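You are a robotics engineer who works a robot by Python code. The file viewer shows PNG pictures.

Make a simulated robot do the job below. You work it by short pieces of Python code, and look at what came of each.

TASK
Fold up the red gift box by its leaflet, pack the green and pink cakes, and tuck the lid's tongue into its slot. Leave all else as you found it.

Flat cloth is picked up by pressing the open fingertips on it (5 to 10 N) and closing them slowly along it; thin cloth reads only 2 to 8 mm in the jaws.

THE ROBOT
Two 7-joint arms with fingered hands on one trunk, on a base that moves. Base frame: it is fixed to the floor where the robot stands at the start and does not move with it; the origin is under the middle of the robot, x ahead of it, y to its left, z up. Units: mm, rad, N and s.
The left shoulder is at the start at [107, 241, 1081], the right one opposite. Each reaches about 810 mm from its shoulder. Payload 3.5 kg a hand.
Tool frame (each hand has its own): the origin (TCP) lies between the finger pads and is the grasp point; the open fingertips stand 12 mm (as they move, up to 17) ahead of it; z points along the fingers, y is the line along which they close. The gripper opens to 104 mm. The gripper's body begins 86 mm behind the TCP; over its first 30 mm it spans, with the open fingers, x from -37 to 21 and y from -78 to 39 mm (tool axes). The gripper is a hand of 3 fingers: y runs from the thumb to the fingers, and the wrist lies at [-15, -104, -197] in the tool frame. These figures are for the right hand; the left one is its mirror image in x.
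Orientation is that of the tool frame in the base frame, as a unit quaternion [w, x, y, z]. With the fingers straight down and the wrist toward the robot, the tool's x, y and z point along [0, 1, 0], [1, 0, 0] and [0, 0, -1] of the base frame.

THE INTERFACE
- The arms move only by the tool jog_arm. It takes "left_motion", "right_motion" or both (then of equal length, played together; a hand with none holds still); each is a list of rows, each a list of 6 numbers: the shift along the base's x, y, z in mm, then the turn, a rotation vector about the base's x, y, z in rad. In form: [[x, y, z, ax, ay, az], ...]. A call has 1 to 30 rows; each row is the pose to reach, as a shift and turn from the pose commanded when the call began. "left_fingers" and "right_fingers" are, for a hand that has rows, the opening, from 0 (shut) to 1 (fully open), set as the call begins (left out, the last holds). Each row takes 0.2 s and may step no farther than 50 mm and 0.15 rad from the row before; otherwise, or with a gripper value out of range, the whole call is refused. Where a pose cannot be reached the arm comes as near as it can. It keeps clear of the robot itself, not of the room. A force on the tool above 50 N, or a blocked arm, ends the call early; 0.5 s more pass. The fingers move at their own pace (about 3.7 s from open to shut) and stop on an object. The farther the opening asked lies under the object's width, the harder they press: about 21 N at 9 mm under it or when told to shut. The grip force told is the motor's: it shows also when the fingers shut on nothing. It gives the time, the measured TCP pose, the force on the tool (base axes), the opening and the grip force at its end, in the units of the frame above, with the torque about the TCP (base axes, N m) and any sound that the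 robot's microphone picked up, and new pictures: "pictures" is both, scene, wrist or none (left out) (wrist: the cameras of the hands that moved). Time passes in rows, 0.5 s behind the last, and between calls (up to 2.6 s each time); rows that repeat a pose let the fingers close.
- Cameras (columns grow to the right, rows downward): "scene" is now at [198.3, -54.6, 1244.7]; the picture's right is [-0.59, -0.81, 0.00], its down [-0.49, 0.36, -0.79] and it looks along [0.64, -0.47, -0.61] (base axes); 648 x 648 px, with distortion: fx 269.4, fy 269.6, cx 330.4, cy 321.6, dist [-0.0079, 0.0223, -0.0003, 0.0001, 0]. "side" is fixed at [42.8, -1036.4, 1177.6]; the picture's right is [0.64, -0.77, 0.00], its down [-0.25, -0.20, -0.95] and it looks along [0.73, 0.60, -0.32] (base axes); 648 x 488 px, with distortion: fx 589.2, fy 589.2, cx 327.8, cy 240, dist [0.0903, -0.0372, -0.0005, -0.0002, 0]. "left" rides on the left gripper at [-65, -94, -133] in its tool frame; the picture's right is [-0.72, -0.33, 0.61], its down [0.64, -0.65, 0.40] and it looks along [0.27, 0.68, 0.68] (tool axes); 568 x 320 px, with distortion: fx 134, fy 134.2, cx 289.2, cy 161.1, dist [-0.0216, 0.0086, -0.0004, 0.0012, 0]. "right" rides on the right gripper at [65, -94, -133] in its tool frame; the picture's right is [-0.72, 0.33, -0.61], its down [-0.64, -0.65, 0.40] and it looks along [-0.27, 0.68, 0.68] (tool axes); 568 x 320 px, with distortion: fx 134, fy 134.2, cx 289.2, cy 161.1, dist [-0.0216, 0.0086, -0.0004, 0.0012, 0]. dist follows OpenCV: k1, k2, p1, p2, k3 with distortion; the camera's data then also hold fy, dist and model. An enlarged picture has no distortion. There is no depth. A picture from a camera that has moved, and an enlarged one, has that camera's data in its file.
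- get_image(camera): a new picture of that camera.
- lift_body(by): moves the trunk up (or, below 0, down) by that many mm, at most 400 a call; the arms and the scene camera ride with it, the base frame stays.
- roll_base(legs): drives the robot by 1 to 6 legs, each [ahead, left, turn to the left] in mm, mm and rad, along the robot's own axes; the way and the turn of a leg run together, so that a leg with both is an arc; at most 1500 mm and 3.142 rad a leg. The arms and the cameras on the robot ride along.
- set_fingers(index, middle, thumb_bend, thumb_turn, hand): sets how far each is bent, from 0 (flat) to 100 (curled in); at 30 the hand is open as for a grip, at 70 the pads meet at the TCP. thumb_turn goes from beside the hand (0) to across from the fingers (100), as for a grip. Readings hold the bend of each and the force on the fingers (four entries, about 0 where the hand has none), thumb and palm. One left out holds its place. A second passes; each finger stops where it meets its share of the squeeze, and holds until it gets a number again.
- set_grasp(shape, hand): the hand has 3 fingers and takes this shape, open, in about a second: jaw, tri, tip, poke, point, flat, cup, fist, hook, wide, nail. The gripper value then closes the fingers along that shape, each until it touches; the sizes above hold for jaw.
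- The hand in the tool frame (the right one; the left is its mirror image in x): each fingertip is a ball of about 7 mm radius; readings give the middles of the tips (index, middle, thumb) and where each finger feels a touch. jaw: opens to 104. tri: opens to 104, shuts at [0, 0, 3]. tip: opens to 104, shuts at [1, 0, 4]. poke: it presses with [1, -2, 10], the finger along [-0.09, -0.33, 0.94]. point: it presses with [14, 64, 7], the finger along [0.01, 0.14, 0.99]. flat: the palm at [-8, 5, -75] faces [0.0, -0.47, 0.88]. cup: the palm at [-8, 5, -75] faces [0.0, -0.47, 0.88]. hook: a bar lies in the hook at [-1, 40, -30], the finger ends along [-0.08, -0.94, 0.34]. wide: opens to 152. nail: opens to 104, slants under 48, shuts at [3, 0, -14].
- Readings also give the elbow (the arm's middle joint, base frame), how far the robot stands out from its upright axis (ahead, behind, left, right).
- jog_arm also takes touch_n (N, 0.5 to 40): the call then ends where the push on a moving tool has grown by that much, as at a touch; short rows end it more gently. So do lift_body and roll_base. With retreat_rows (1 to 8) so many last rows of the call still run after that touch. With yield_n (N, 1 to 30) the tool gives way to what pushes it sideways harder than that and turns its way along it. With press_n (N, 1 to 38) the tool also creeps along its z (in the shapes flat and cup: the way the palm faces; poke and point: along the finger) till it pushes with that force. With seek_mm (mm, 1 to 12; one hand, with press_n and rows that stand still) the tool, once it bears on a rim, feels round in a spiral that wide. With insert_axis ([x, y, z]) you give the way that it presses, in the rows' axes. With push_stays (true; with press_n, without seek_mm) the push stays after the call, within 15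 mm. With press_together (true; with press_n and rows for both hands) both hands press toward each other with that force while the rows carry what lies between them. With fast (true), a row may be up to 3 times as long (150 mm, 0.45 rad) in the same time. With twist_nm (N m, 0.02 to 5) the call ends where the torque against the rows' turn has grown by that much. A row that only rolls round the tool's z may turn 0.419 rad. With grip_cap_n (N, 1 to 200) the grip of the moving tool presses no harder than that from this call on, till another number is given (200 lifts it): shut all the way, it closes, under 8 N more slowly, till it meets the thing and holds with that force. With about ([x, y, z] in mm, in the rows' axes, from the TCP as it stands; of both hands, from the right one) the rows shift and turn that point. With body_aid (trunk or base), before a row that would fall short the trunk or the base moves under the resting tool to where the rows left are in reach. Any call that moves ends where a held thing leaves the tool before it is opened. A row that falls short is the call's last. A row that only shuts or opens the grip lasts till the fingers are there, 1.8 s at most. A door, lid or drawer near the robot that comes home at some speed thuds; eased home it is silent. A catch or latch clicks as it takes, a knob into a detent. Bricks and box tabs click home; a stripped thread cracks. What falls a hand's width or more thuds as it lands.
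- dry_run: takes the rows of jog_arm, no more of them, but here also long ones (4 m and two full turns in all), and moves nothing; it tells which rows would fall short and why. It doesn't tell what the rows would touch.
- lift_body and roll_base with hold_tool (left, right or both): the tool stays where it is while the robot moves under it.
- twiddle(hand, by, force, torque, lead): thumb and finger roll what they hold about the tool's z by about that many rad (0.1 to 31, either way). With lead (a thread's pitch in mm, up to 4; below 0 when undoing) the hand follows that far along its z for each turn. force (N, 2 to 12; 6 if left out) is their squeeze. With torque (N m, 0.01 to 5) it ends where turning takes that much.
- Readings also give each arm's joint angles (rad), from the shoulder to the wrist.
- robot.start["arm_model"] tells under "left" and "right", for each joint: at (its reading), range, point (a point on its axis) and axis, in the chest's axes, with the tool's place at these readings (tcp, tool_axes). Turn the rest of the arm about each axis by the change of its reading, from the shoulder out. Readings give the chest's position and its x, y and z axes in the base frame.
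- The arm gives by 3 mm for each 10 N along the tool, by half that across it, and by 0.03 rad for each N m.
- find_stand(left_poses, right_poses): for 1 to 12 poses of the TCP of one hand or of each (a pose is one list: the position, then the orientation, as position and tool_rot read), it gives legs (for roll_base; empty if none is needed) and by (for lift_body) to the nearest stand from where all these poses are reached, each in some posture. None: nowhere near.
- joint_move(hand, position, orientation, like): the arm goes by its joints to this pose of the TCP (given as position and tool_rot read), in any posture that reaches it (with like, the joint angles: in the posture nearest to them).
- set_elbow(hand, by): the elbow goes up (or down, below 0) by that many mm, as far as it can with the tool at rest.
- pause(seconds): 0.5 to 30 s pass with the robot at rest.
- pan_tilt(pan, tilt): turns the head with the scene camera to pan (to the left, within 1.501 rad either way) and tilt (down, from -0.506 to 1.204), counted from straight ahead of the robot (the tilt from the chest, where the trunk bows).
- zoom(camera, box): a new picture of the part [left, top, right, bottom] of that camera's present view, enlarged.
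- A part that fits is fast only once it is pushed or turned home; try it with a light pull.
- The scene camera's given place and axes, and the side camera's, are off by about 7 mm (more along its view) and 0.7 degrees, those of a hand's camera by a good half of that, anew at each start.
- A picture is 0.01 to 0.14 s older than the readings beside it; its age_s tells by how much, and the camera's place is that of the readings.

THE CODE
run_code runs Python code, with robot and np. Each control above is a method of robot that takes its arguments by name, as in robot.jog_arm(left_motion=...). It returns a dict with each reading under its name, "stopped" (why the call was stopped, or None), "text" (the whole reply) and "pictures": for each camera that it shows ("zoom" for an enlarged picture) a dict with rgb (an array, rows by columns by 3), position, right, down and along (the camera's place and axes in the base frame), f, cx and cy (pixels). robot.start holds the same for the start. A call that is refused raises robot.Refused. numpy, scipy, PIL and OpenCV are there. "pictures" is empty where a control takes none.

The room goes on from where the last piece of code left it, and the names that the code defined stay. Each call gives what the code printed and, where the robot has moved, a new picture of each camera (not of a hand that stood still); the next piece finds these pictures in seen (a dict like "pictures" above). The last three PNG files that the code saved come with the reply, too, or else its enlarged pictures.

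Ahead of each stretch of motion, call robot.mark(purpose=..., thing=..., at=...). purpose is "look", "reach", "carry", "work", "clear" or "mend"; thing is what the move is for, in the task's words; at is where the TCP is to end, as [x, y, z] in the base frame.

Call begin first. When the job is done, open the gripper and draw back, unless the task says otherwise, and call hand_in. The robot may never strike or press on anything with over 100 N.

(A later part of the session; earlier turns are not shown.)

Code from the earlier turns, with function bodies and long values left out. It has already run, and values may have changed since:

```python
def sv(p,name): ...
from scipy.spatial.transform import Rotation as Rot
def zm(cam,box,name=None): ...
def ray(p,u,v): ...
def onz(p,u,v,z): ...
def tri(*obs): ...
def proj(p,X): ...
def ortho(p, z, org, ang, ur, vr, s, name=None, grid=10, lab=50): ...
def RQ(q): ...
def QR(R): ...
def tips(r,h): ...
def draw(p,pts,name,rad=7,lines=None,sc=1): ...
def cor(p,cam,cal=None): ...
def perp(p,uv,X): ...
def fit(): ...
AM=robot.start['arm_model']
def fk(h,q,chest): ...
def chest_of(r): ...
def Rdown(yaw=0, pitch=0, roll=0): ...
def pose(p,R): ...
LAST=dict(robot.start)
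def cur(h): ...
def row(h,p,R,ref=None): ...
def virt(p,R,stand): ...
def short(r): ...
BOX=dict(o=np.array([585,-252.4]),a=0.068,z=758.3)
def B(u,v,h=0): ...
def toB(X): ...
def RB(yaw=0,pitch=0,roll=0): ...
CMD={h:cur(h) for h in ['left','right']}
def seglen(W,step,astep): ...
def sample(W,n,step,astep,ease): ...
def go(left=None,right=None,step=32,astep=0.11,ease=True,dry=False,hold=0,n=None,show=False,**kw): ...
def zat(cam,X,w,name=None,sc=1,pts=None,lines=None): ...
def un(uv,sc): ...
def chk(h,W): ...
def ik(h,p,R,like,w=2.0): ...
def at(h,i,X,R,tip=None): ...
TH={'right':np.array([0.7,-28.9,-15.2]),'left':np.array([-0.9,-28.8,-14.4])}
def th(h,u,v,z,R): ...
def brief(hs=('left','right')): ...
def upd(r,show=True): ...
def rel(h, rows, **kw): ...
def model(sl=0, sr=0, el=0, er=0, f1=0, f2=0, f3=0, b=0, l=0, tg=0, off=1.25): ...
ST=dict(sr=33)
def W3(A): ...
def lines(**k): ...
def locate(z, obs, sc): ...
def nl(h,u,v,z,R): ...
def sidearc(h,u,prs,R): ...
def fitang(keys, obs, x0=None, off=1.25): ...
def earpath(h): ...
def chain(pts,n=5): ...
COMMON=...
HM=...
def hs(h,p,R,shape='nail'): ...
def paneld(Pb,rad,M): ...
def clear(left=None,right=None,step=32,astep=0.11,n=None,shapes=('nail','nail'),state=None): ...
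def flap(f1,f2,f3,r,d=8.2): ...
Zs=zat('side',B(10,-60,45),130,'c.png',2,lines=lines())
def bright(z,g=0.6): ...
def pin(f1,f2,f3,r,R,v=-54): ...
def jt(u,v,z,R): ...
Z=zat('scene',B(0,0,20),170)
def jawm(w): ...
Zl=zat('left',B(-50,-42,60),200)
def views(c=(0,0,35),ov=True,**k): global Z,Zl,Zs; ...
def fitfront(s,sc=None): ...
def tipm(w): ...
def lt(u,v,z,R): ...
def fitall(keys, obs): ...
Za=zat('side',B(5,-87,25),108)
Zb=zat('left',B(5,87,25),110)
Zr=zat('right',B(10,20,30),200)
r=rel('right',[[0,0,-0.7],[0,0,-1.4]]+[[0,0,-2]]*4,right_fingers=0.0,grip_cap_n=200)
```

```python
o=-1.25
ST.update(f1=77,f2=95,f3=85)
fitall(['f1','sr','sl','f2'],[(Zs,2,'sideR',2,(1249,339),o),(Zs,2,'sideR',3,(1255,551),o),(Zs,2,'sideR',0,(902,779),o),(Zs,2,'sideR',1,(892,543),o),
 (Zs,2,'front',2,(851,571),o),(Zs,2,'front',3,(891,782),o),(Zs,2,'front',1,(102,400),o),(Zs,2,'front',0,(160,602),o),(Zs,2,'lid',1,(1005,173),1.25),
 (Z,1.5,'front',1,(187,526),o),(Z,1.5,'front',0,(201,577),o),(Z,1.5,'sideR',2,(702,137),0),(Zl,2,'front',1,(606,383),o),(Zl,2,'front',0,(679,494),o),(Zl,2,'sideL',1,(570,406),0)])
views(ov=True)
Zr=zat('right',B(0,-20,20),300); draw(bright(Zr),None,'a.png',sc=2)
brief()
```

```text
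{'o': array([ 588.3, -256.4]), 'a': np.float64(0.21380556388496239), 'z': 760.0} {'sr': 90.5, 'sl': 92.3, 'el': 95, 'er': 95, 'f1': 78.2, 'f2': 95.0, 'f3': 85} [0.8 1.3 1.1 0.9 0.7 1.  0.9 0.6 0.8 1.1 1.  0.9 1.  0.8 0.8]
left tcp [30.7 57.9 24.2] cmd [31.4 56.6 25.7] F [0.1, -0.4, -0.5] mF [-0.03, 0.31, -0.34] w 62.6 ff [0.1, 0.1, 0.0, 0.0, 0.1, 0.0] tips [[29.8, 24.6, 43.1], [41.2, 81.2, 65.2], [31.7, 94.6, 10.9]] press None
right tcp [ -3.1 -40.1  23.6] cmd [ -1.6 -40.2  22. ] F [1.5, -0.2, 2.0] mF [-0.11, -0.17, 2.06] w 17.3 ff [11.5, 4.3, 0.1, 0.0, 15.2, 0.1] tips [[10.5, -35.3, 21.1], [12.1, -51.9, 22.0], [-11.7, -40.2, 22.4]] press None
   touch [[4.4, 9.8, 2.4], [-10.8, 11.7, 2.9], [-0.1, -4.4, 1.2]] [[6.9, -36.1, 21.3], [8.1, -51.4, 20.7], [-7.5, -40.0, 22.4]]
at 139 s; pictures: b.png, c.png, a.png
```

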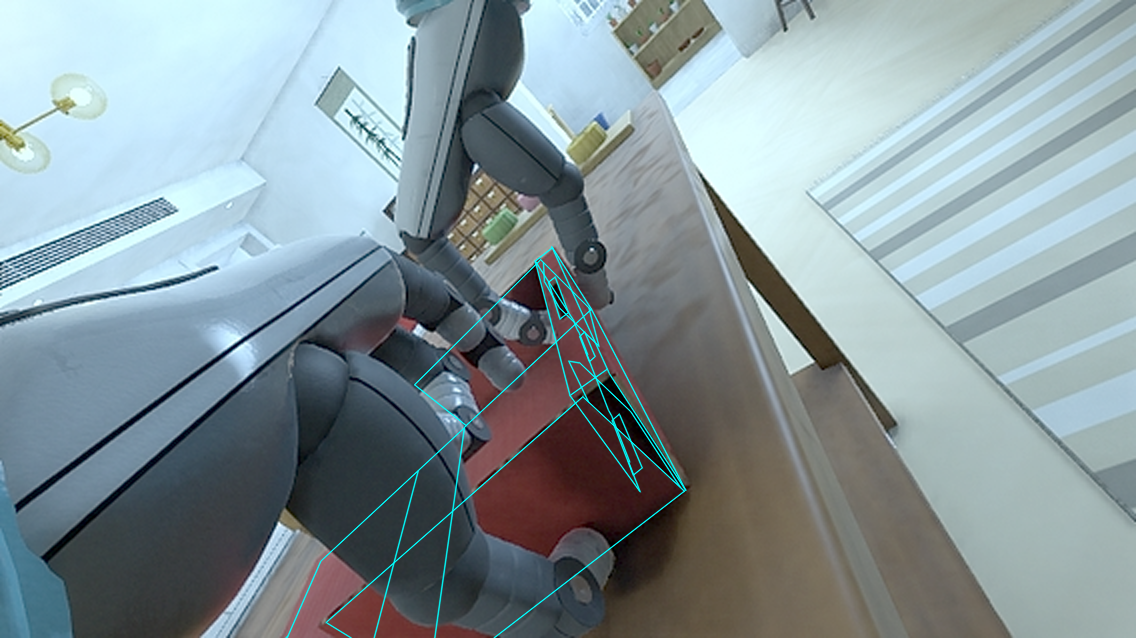

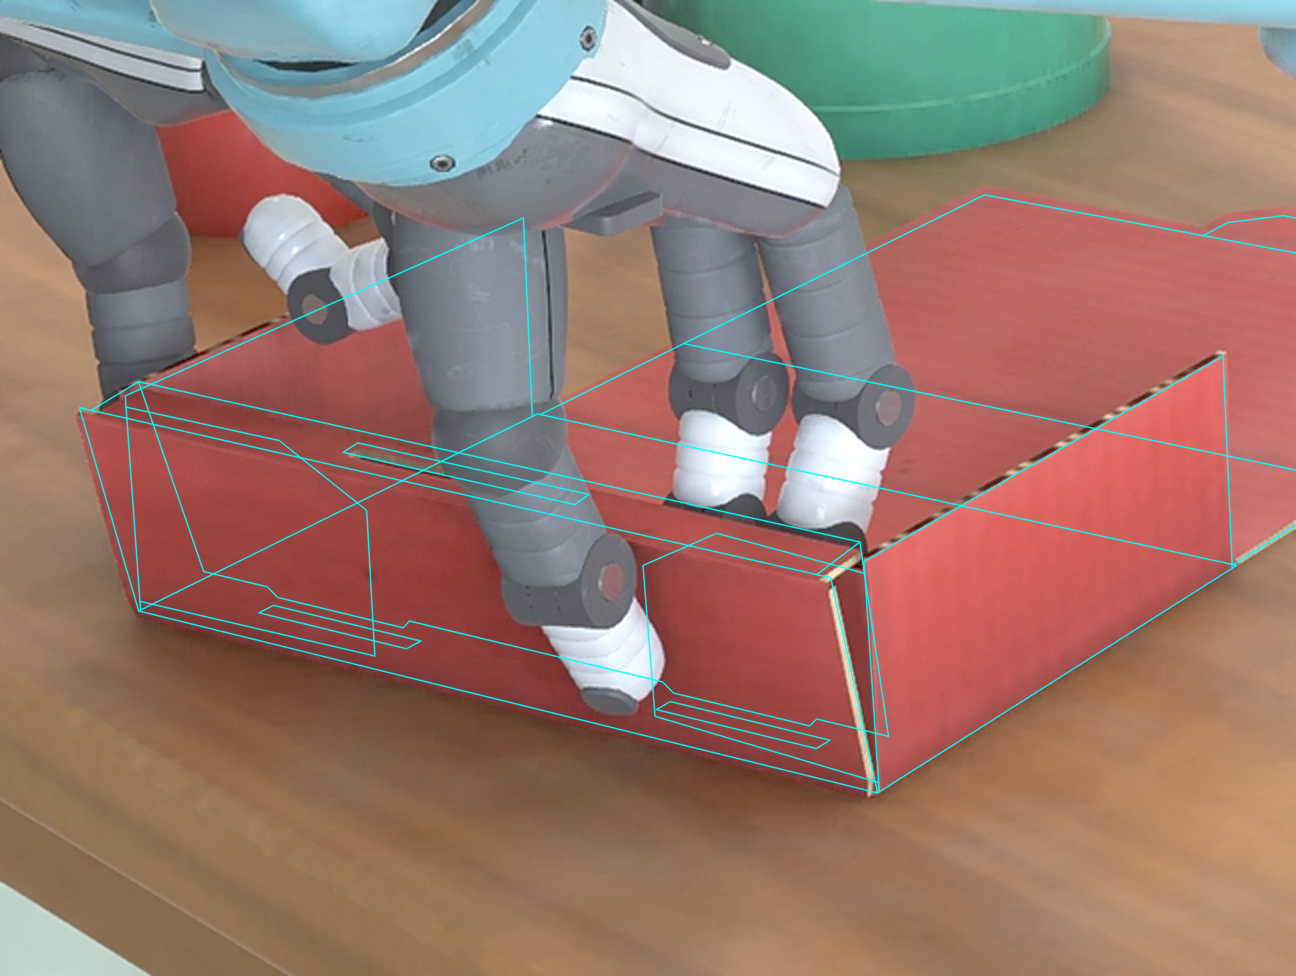

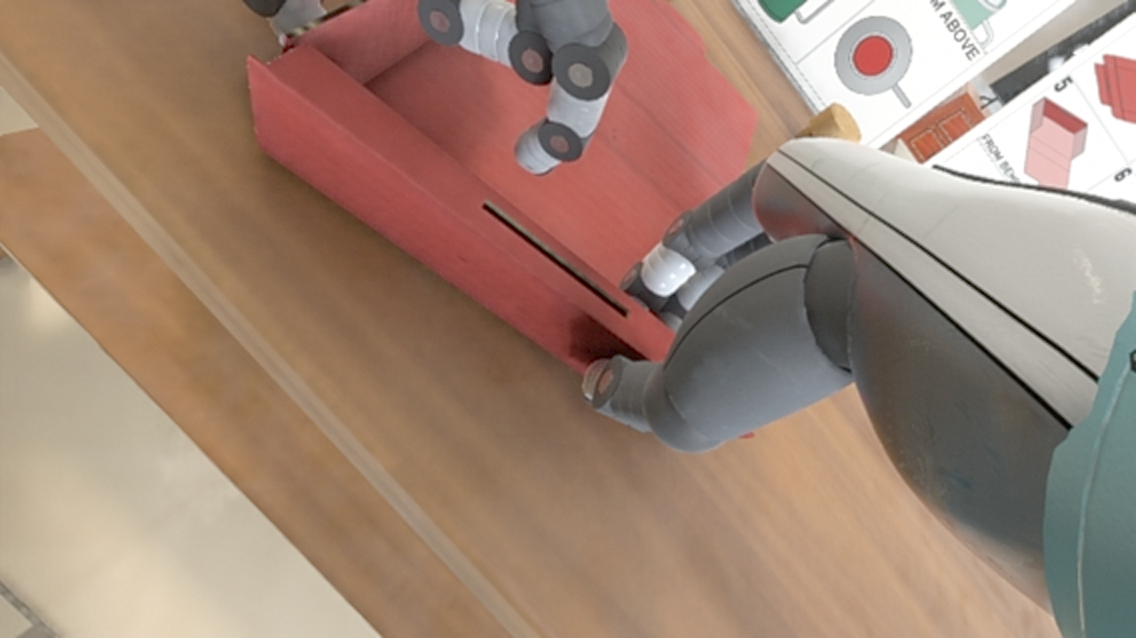

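```python
p0,R0=CMD['right']
ax=Rot.from_euler('z',BOX['a']).apply([0,1,0]); c0=B(0,-40,1)
def rotabout(p,R,c,rv):
    Q=Rot.from_rotvec(rv); return (c+Q.apply(p-c),Q*R)
W=[rotabout(p0,R0,c0,ax*np.radians(a)) for a in (5,10,15)]
chk('right',W)
print([toB(w[0]) for w in W])
ST.update(f2=102,f3=82)
clear(right=W,shapes=('nail',jawm(10)),n=3)
```

```text
every row is in reach
[array([  0.3, -40.2,  22.1]), array([  2.1, -40.2,  22. ]), array([  3.9, -40.2,  21.7])]
 0 hands 37  | right [  0. -40.  22.] [('inner', -4), ('front', -1)]
 1 hands 37  | right [  2. -40.  22.] [('front', -5), ('top', -5)]
 2 hands 39  | right [  4. -40.  22.] [('front', -9), ('top', -9)]
at 139 s; pictures: scene, side
```

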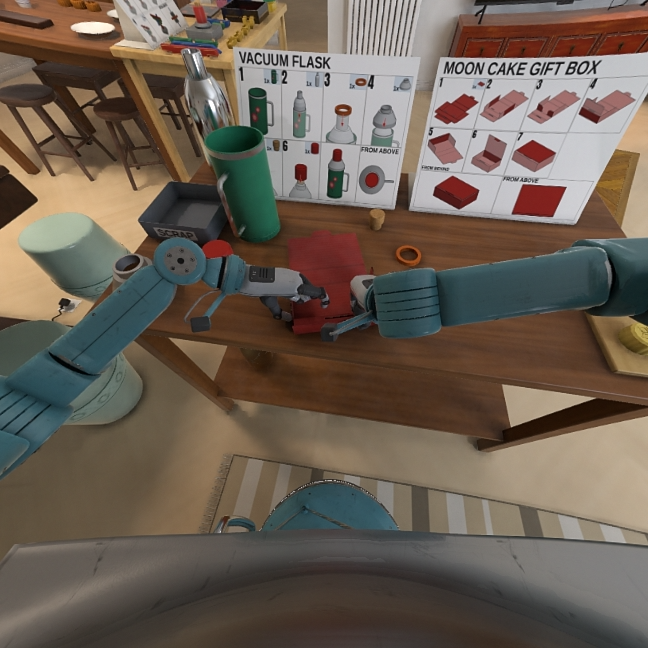

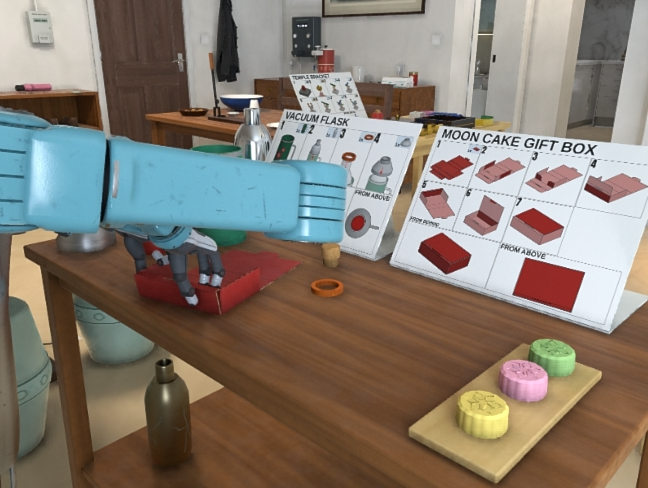

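```python
W=[(w[0]-np.array([0,0,d]),w[1]) for w,d in zip(W,(1,1.5,2))]
robot.mark(purpose='work',thing='red gift box: front wall upright, tabs into the floor slots',at=W[-1][0].tolist())
r=go(right=W,n=6,hold=2,show=True); brief()
views(ov=False)
```

```text
t: 140.8
left_position: [605.6, -193.5, 784.5]
left_tool_rot: [0.221, 0.971, 0.083, 0.02]
left_force: [0.3, 0.1, -0.7]
left_mean force: [0.25, 0.13, 0.01]
left_wrist_torque: [-0.03, 0.0, -0.02]
left_grip_width: 62.6
left_grasp_force: 0.1
left_shape: nail
left_bend: [49.0, 93.0, 39.0, 100.0]
left_finger forces: [0.1, 0.0, 0.0, 0.0, 0.1, 0.1]
left_fingertips: [[0.5, 38.2, -2.6], [9.6, -3.6, -47.2], [-0.5, -38.9, -3.9]]
left_joint angles: [0.827, 0.579, -0.71, 1.731, 1.618, -1.031, -0.916]
left_elbow: [356.3, 133.9, 873.1]
right_position: [601.2, -295.0, 782.9]
right_tool_rot: [-0.079, 0.642, 0.757, -0.098]
right_force: [-2.2, -2.4, 7.3]
right_mean force: [-2.46, -1.0, 7.01]
right_wrist_torque: [0.05, -0.14, -0.05]
right_grip_width: 16.0
right_grasp_force: 21.1
right_shape: jaw
right_bend: [68.0, 66.0, 66.0, 100.0]
right_finger forces: [12.0, 3.6, 0.0, 0.0, 18.4, 0.1]
right_fingertips: [[6.4, 13.1, 2.2], [-11.3, 13.4, 1.3], [0.3, -11.4, 2.6]]
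right_touch: [[5.7, 9.8, 3.1], [-10.6, 9.1, 3.0], [-0.6, -6.3, 0.7]]
right_joint angles: [1.63, 0.447, -1.634, 1.936, 0.97, -1.449, 1.447]
right_elbow: [523.9, -591.4, 1027.0]
right joints allow a turn about the tool's z of: [2.443, -2.793]
trunk travel left (down, up): [-180.0, 574.0]
robot x, y, heading: [111.6, -278.4, 0.072]
stands out: [548.0, 240.0, 467.0, 402.0]
chest position: [200.3, -271.9, 1085.7]
chest axes: [[0.9674, 0.0715, -0.243], [-0.0737, 0.9973, 0.0001], [0.2424, 0.0178, 0.97]]
head pan, tilt: [-0.002, 1.0]
heard: click, click
left tcp [30.2 57.8 24.5] cmd [31.4 56.6 25.7] F [0.3, 0.1, -0.7] mF [0.25, 0.13, 0.01] w 62.6 ff [0.1, 0.0, 0.0, 0.0, 0.1, 0.1] tips [[29.3, 24.5, 43.4], [40.8, 81.0, 65.5], [31.4, 94.5, 11.2]] press None
right tcp [  4.4 -40.5  22.9] cmd [  3.9 -40.2  19.7] F [-2.2, -2.4, 7.3] mF [-2.46, -1.0, 7.01] w 16.0 ff [12.0, 3.6, 0.0, 0.0, 18.4, 0.1] tips [[16.8, -34.7, 17.5], [16.5, -52.4, 18.4], [-7.2, -39.6, 23.2]] press None
   touch [[5.7, 9.8, 3.1], [-10.6, 9.1, 3.0], [-0.6, -6.3, 0.7]] [[13.4, -35.2, 17.4], [11.9, -51.5, 17.8], [-1.9, -40.8, 23.8]]
at 141 s; pictures: scene, right, side, a.png, b.png, c.png
```

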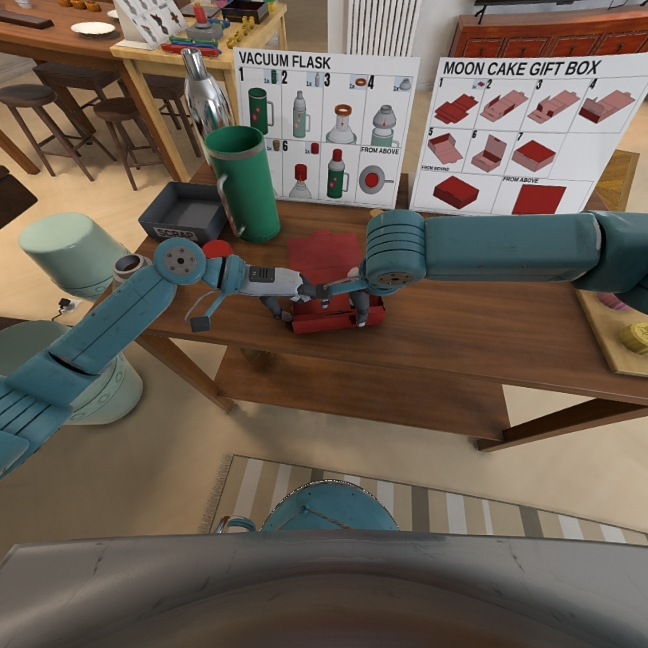

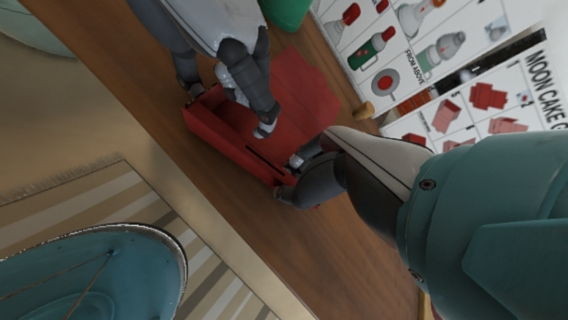

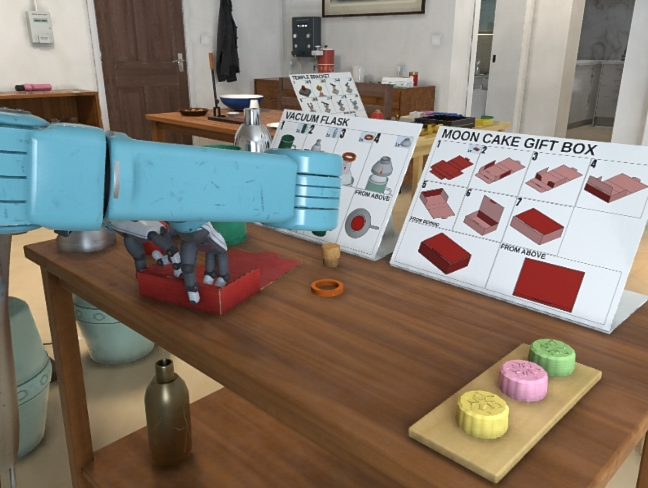

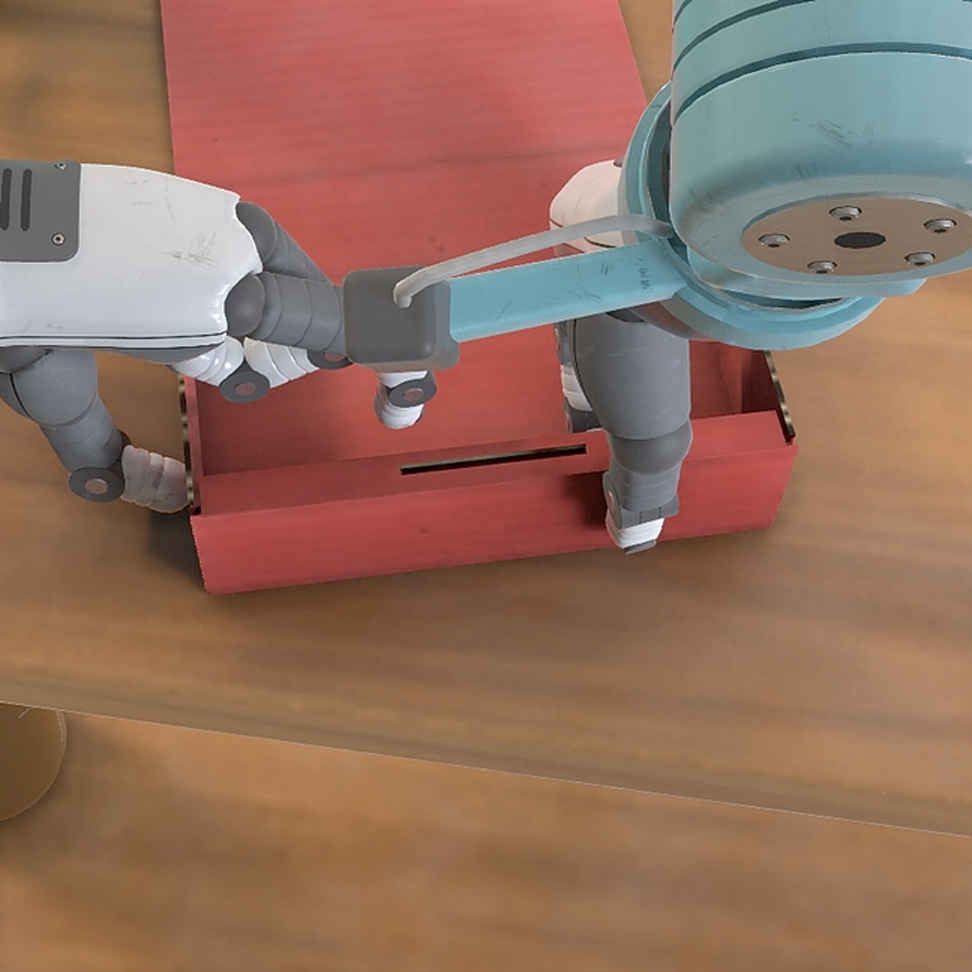

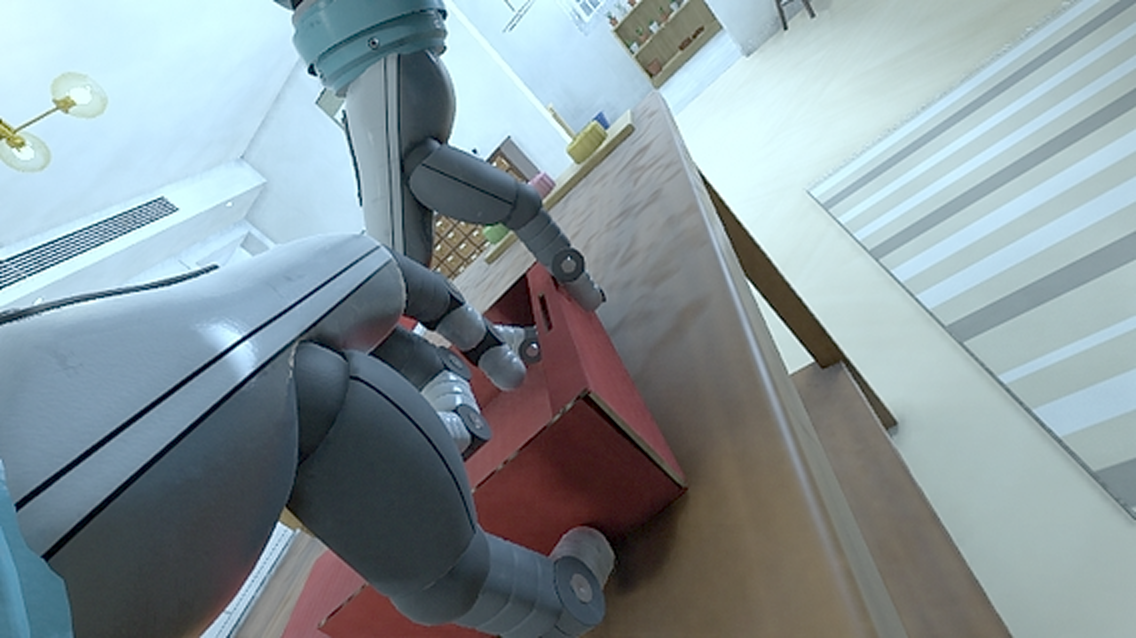

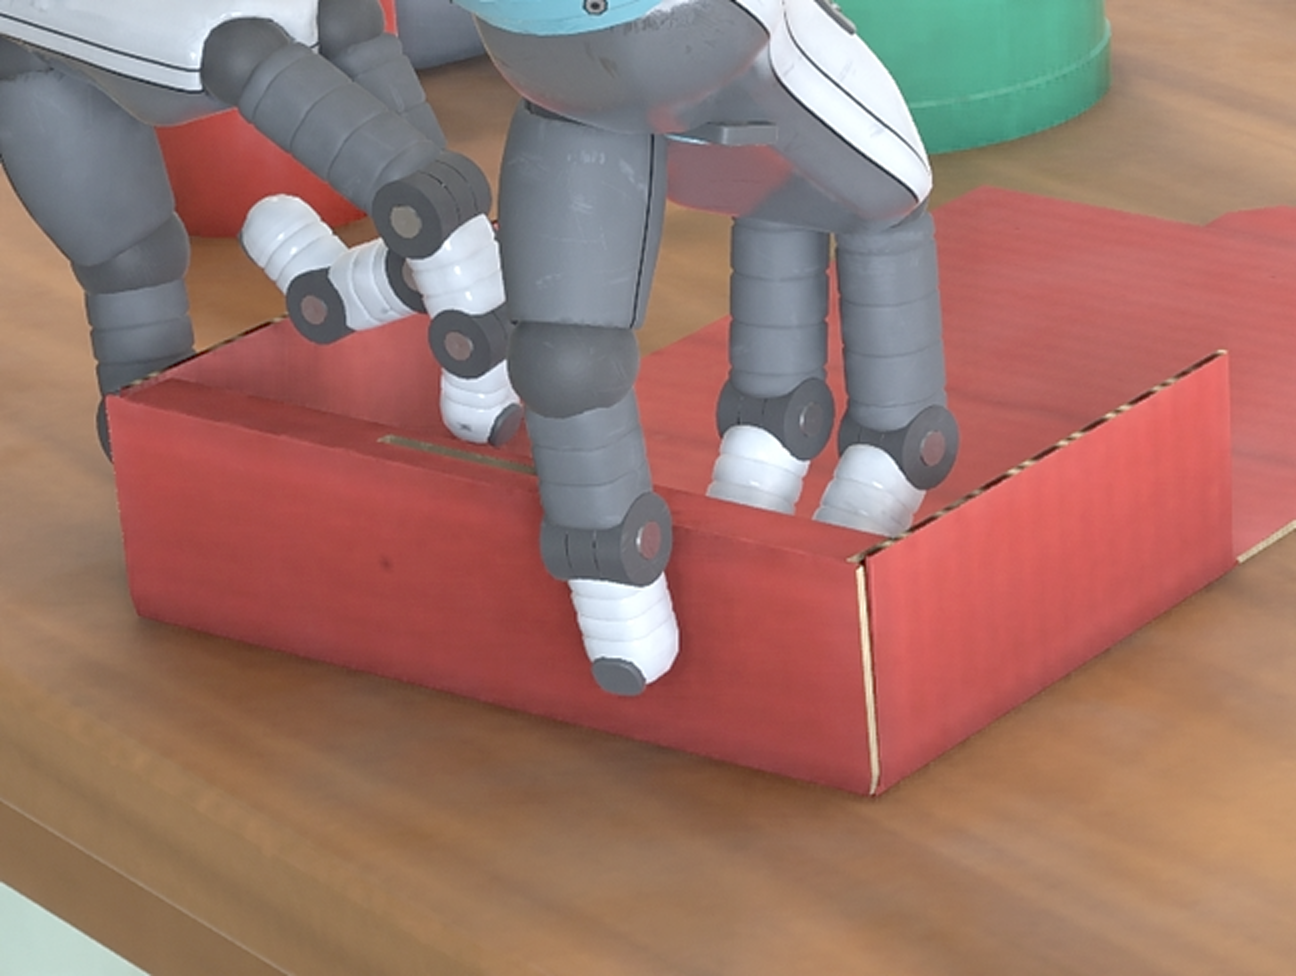

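```python
z=zm('side',[405,175,575,303],'a.png')
print(TH,HM.keys()); print(np.array(COMMON))
def P7(w): return [float(a) for a in np.r_[w[0],QR(w[1])]]
IX=np.array([0,28,-15.])
def ix(u,v,h,R): return at('right',0,B(u,v,h),R,IX)
Rp=[ix(300,0,8,RB(0,-6)),ix(260,0,14,RB(0,-6)),(B(110,0,160),RB(0,70)),(np.array([775,-820,785.]),Rdown(np.radians(-75),0,0)),(np.array([695,-813,785.]),Rdown(np.radians(-80),0,0)),(B(70,25,20),RB(0,0)),(B(70,-40,20),RB(0,0)),ix(225,0,90,RB(0,0)),ix(123,0,140,RB(0,10)),ix(30,0,57,RB(0,10))]
Lp=[(B(200,45,-5),RB(-65,0)),(B(50,87,25),RB(-90,20))]
r=robot.find_stand(left_poses=[P7(w) for w in Lp],right_poses=[P7(w) for w in Rp]); print(r['text'])
```

```text
{'right': array([  0.7, -28.9, -15.2]), 'left': array([ -0.9, -28.8, -14.4])} dict_keys(['nail'])
[[   8.    20.   -84.    17. ]
 [   6.7    7.5  -91.7   17.7]
 [   5.3   -5.   -99.3   18.3]
 [   4.   -17.5 -107.    19. ]
 [   2.7  -30.  -114.7   19.7]
 [   1.3  -42.5 -122.3   20.3]
 [   0.   -55.  -130.    21. ]
 [ -14.    20.   -84.    15. ]
 [ -14.7    7.5  -91.7   15.8]
 [ -15.3   -5.   -99.3   16.7]
 [ -16.   -17.5 -107.    17.5]
 [ -16.7  -30.  -114.7   18.3]
 [ -17.3  -42.5 -122.3   19.2]
 [ -18.   -55.  -130.    20. ]
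 [ -15.   -66.  -146.    38. ]
 [ -15.   -75.5 -158.8   40.5]
 [ -15.   -85.  -171.5   43. ]
 [ -15.   -94.5 -184.2   45.5]
 [ -15.  -104.  -197.    48. ]
 [  68.  -100.  -140.    22. ]
 [  56.   -93.8 -142.5   19. ]
 [  44.   -87.5 -145.    16. ]
 [  32.   -81.2 -147.5   13. ]
 [  20.   -75.  -150.    10. ]]
legs: [[75.0, -150.0, 0.0], [0.0, 0.0, 0.262]]
by: -100.0
at 141 s; pictures: scene, side, a.png
```

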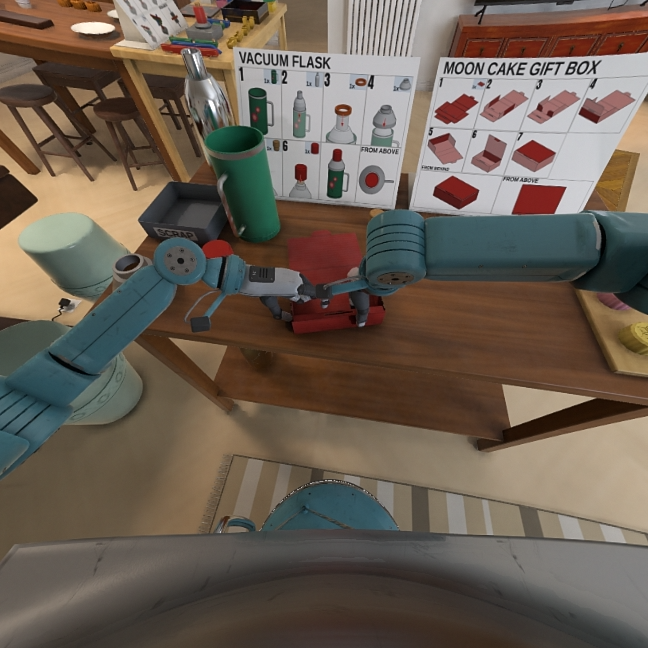

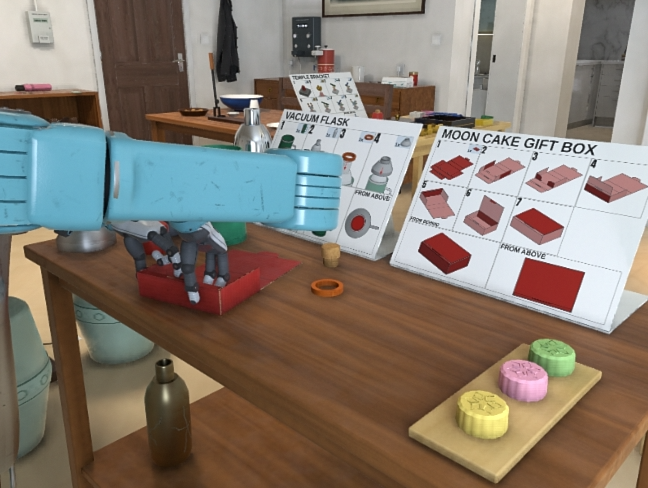

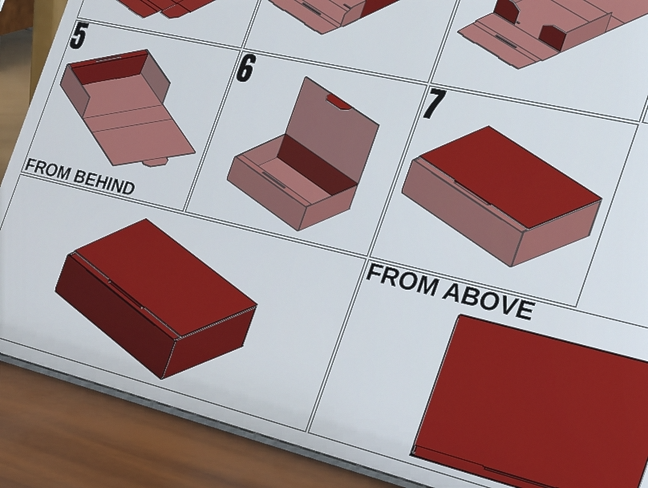

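```python
print(np.array(AM['right']['range']).round(2).tolist())
def ik2(h,p,R,like,d,w=0.5):
    return ik(h,p-np.array(d),R,np.array(like),w)
qR=np.array(LAST['right_joint angles']); qL=np.array(LAST['left_joint angles'])
print(fk('right',qR,chest_of(LAST))[2].round(0))
for d in [(0,0,0),(50,0,0),(80,0,0),(80,-40,0)]:
    print(d)
    for w in Rp+[ix(300,0,8,RB(15,-6)),ix(300,0,8,RB(30,-6))]:
        q,e=ik2('right',*w,qR,d); P=fk('right',q,chest_of(LAST))[2]; print('  R',toB(w[0]).round(0),q.round(2),round(e,1),'sh-wr',np.linalg.norm(P[1]-P[5]).round(0),'elb',(P[3]+d).round(0))
    for w in Lp:
        q,e=ik2('left',*w,qL,d); P=fk('left',q,chest_of(LAST))[2]; print('  L',toB(w[0]).round(0),q.round(2),round(e,1),'sh-wr',np.linalg.norm(P[1]-P[5]).round(0),'elb',(P[3]+d).round(0),'wr',(P[5]+d).round(0))
```

```text
[[-1.15, 2.97], [-0.4, 2.57], [-2.57, 2.57], [0.03, 2.51], [-2.86, 2.86], [-2.01, 2.01], [-3.0, 3.0]]
[[ 232. -444. 1081.]
 [ 237. -510. 1081.]
 [ 320. -543. 1066.]
 [ 523. -594. 1026.]
 [ 551. -505. 1014.]
 [ 550. -317. 1000.]
 [ 571. -313.  949.]]
(0, 0, 0)
  R [271.   0.  -4.] [ 1.6 -0.3 -1.5  0.2  1.1 -0.8  0.5] 28.8 sh-wr 583.0 elb [ 501. -374. 1020.]
  R [231.   0.   2.] [ 1.6 -0.2 -1.5  0.5  1.1 -1.   0.7] 0.0 sh-wr 578.0 elb [ 514. -404. 1018.]
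  R [110.  -0. 160.] [ 1.7  0.2 -2.1  1.9 -0.6 -1.8  2. ] 0.0 sh-wr 379.0 elb [ 535. -533. 1027.]
  R [  63. -590.   25.] [ 1.6  0.9 -1.6  0.9  0.9 -1.3  1.5] 0.0 sh-wr 549.0 elb [ 460. -712. 1040.]
  R [ -14. -567.   25.] [ 1.6  1.2 -1.6  1.4  0.9 -1.4  1.8] 0.0 sh-wr 481.0 elb [ 396. -767. 1050.]
  R [70. 25. 20.] [ 1.6  0.2 -1.7  1.7  0.7 -1.4  1.5] 0.0 sh-wr 419.0 elb [ 533. -530. 1018.]
  R [ 70. -40.  20.] [ 1.6  0.4 -1.7  1.9  0.7 -1.3  1.4] 0.0 sh-wr 395.0 elb [ 523. -591. 1021.]
  R [197.  -0.  75.] [ 1.7  0.1 -1.6  1.2  0.9 -1.1  1.1] 0.0 sh-wr 517.0 elb [ 538. -491. 1052.]
  R [ 98.   0. 120.] [ 1.8  0.3 -1.6  1.9  0.7 -1.4  1.5] 0.0 sh-wr 392.0 elb [ 536. -559. 1067.]
  R [ 5.  0. 37.] [ 1.6  0.4 -1.8  2.1  0.4 -1.6  1.7] 0.0 sh-wr 327.0 elb [ 525. -570. 1008.]
  R [272.  -8.  -4.] [ 1.6 -0.3 -1.4  0.2  1.2 -0.8  0.1] 29.4 sh-wr 583.0 elb [ 507. -386. 1020.]
  R [275. -15.  -4.] [ 1.6 -0.2 -1.3  0.2  1.4 -0.8 -0.3] 37.2 sh-wr 583.0 elb [ 512. -398. 1020.]
  L [200.  45.  -5.] [ 1.3  0.2 -0.9  1.   1.2 -1.1 -0.5] 0.0 sh-wr 539.0 elb [466.  32. 946.] wr [723. -78. 952.]
  L [50. 87. 25.] [ 0.9  0.6 -0.7  1.7  1.6 -1.1 -0.8] 0.0 sh-wr 424.0 elb [359. 142. 888.] wr [598.   4. 935.]
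(50, 0, 0)
  R [271.   0.  -4.] [ 1.6 -0.2 -1.6  0.6  1.1 -1.   0.7] 0.0 sh-wr 574.0 elb [ 566. -410. 1014.]
  R [231.   0.   2.] [ 1.6  0.  -1.6  1.   1.  -1.1  1. ] 0.0 sh-wr 535.0 elb [ 581. -468. 1017.]
  R [110.  -0. 160.] [ 1.7  0.2 -2.2  2.1 -0.6 -2.   2. ] 0.0 sh-wr 348.0 elb [ 586. -515. 1028.]
  R [  63. -590.   25.] [ 1.6  1.1 -1.6  1.2  0.9 -1.4  1.7] 0.0 sh-wr 504.0 elb [ 463. -755. 1048.]
  R [ -14. -567.   25.] [ 1.6  1.3 -1.6  1.6  0.9 -1.5  1.9] 0.0 sh-wr 437.0 elb [ 404. -789. 1058.]
  R [70. 25. 20.] [ 1.6  0.2 -1.7  1.9  0.7 -1.5  1.6] 0.0 sh-wr 383.0 elb [ 582. -530. 1012.]
  R [ 70. -40.  20.] [ 1.6  0.5 -1.7  2.   0.6 -1.4  1.6] 0.0 sh-wr 355.0 elb [ 571. -595. 1015.]
  R [197.  -0.  75.] [ 1.7  0.2 -1.6  1.4  0.9 -1.2  1.2] 0.0 sh-wr 474.0 elb [ 589. -515. 1052.]
  R [ 98.   0. 120.] [ 1.8  0.3 -1.6  2.   0.7 -1.6  1.6] 0.0 sh-wr 353.0 elb [ 586. -557. 1065.]
  R [ 5.  0. 37.] [ 1.6  0.3 -1.8  2.3  0.4 -1.8  1.8] 0.0 sh-wr 295.0 elb [ 576. -554.  999.]
  R [272.  -8.  -4.] [ 1.6 -0.1 -1.5  0.6  1.2 -0.9  0.4] 0.0 sh-wr 573.0 elb [ 570. -426. 1011.]
  R [275. -15.  -4.] [ 1.6 -0.2 -1.3  0.3  1.3 -0.9 -0.2] 0.1 sh-wr 582.0 elb [ 564. -407. 1014.]
  L [200.  45.  -5.] [ 1.1  0.3 -0.9  1.3  1.  -1.2 -0.3] 0.0 sh-wr 491.0 elb [486.  66. 914.] wr [723. -78. 952.]
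  L [50. 87. 25.] [ 0.8  0.7 -0.7  1.9  1.5 -1.  -0.8] 0.0 sh-wr 378.0 elb [375. 165. 885.] wr [598.   4. 935.]
(80, 0, 0)
  R [271.   0.  -4.] [ 1.6 -0.  -1.6  0.9  1.  -1.1  1. ] 0.0 sh-wr 548.0 elb [ 607. -449. 1014.]
  R [231.   0.   2.] [ 1.6  0.1 -1.6  1.2  0.9 -1.1  1.1] 0.0 sh-wr 510.0 elb [ 613. -487. 1017.]
  R [110.  -0. 160.] [ 1.6  0.2 -2.1  2.1 -0.7 -2.   1.8] 0.0 sh-wr 333.0 elb [ 606. -525.  991.]
  R [  63. -590.   25.] [ 1.6  1.2 -1.6  1.4  0.9 -1.4  1.7] 0.0 sh-wr 477.0 elb [ 467. -772. 1052.]
  R [ -14. -567.   25.] [ 1.6  1.4 -1.6  1.8  0.8 -1.5  1.9] 0.0 sh-wr 412.0 elb [ 408. -799. 1063.]
  R [70. 25. 20.] [ 1.6  0.2 -1.7  2.   0.6 -1.6  1.7] 0.0 sh-wr 363.0 elb [ 611. -526. 1007.]
  R [ 70. -40.  20.] [ 1.6  0.4 -1.7  2.1  0.6 -1.5  1.6] 0.0 sh-wr 331.0 elb [ 600. -593. 1011.]
  R [197.  -0.  75.] [ 1.7  0.2 -1.6  1.6  0.8 -1.3  1.3] 0.0 sh-wr 450.0 elb [ 619. -523. 1051.]
  R [ 98.   0. 120.] [ 1.8  0.3 -1.6  2.1  0.7 -1.6  1.7] 0.0 sh-wr 331.0 elb [ 617. -552. 1063.]
  R [ 5.  0. 37.] [ 1.5  0.3 -1.8  2.4  0.4 -1.9  1.9] 0.0 sh-wr 278.0 elb [ 606. -539.  992.]
  R [272.  -8.  -4.] [ 1.6  0.  -1.6  0.9  1.1 -0.9  0.6] 0.0 sh-wr 547.0 elb [ 609. -467. 1010.]
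  R [275. -15.  -4.] [ 1.6  0.  -1.5  0.8  1.2 -0.9  0.1] 0.0 sh-wr 555.0 elb [ 608. -471. 1003.]
  L [200.  45.  -5.] [ 1.1  0.4 -0.8  1.5  1.  -1.2 -0.2] 0.0 sh-wr 462.0 elb [498.  80. 899.] wr [723. -78. 952.]
  L [50. 87. 25.] [ 0.7  0.8 -0.7  2.   1.5 -1.  -0.7] 0.0 sh-wr 350.0 elb [384. 178. 886.] wr [598.   4. 935.]
(80, -40, 0)
  R [271.   0.  -4.] [ 1.6 -0.2 -1.6  0.6  1.  -1.   0.9] 0.0 sh-wr 570.0 elb [ 590. -435. 1014.]
  R [231.   0.   2.] [ 1.6 -0.1 -1.6  1.   0.9 -1.1  1.1] 0.0 sh-wr 533.0 elb [ 606. -483. 1016.]
  R [110.  -0. 160.] [ 1.6  0.1 -2.1  2.  -0.7 -2.   1.8] 0.0 sh-wr 360.0 elb [ 605. -525.  990.]
  R [  63. -590.   25.] [ 1.6  1.2 -1.6  1.5  0.9 -1.5  1.8] 0.0 sh-wr 461.0 elb [ 475. -807. 1050.]
  R [ -14. -567.   25.] [ 1.6  1.4 -1.6  1.9  0.8 -1.6  2. ] 0.0 sh-wr 394.0 elb [ 422. -834. 1060.]
  R [70. 25. 20.] [ 1.6  0.1 -1.7  1.9  0.7 -1.6  1.7] 0.0 sh-wr 392.0 elb [ 611. -526. 1008.]
  R [ 70. -40.  20.] [ 1.6  0.3 -1.7  2.   0.6 -1.5  1.6] 0.0 sh-wr 356.0 elb [ 609. -592. 1010.]
  R [197.  -0.  75.] [ 1.7  0.1 -1.6  1.4  0.9 -1.3  1.3] 0.0 sh-wr 474.0 elb [ 618. -523. 1052.]
  R [ 98.   0. 120.] [ 1.8  0.2 -1.6  2.   0.7 -1.6  1.7] 0.0 sh-wr 360.0 elb [ 620. -551. 1065.]
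  R [ 5.  0. 37.] [ 1.6  0.1 -1.8  2.2  0.4 -1.9  1.9] 0.0 sh-wr 309.0 elb [ 608. -538.  994.]
  R [272.  -8.  -4.] [ 1.6 -0.1 -1.6  0.7  1.1 -0.9  0.5] 0.0 sh-wr 567.0 elb [ 597. -456. 1011.]
  R [275. -15.  -4.] [ 1.6 -0.1 -1.4  0.6  1.2 -0.9  0.1] 0.0 sh-wr 573.0 elb [ 596. -457. 1007.]
  L [200.  45.  -5.] [ 1.1  0.5 -0.8  1.5  1.1 -1.2 -0.3] 0.0 sh-wr 459.0 elb [487.  65. 904.] wr [723. -78. 952.]
  L [50. 87. 25.] [ 0.7  0.9 -0.6  2.   1.6 -1.  -0.8] 0.0 sh-wr 356.0 elb [367. 159. 902.] wr [598.   4. 935.]
at 141 s; pictures: none, as the robot has not moved
```

```python
CMD['left']=cur('left'); pl,Rl=CMD['left']; pr,Rr=CMD['right']
ul=toB(pl); ur=toB(pr)
WL=[(B(ul[0],ul[1]+3,ul[2]+4),Rl),(B(ul[0]+2,ul[1]+6,60),Rl),(B(50,66,90),RB(-78,15))]
WR=[(B(ur[0],ur[1],ur[2]+4),Rr),(B(ur[0]+1,ur[1],62),RB(-2,-12)),(B(40,-40,92),RB(8,-6))]
robot.mark(purpose='clear',thing='red gift box front wall',at=WR[-1][0].tolist())
r=go(right=WR[:1],n=4,right_fingers=0.36)
if not r['stopped']:
    r=go(left=WL,right=WR[1:],step=20)
views(ov=False)
```

```text
t 143.3 stopped: None ["right joints allow a turn about the tool's z of: [2.443, -2.793]"]
left tcp [30.8 57.9 24.2] cmd [30.2 57.8 24.5] F [-0.4, 0.3, 0.4] mF None w 62.6 ff [0.0, 0.0, 0.0, 0.0, 0.0, 0.0] tips [[29.9, 24.6, 43.1], [41.3, 81.1, 65.2], [31.8, 94.6, 10.9]] press None
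right tcp [  3.3 -39.1  24. ] cmd [  3.9 -40.2  23.7] F [-0.2, -0.1, 0.3] mF None w 36.8 ff [0.0, 0.1, 0.0, 0.0, 0.0, 0.1] tips [[27.6, -34.7, 13.3], [26.3, -51.3, 13.9], [-22.8, -38.1, 27.7]] press None
t 145.0 stopped: None ["left joints allow a turn about the tool's z of: [2.967, -1.571]", "right joints allow a turn about the tool's z of: [2.618, -2.793]"]
left tcp [51.6 62.4 89.7] cmd [50. 66. 90.] F [0.6, -0.3, -0.1] mF None w 62.6 ff [0.1, 0.0, 0.1, 0.1, 0.0, 0.1] tips [[59.6, 27.0, 101.9], [58.0, 79.5, 134.4], [43.1, 100.0, 83.6]] press None
right tcp [ 39.2 -39.8  92. ] cmd [ 40. -40.  92.] F [0.6, 0.5, -0.4] mF None w 36.8 ff [0.0, 0.0, 0.1, 0.0, 0.0, 0.1] tips [[63.6, -30.5, 85.2], [65.4, -47.2, 85.5], [13.2, -43.9, 91.7]] press None
at 145 s; pictures: scene, right, left, side, a.png, b.png, c.png
```

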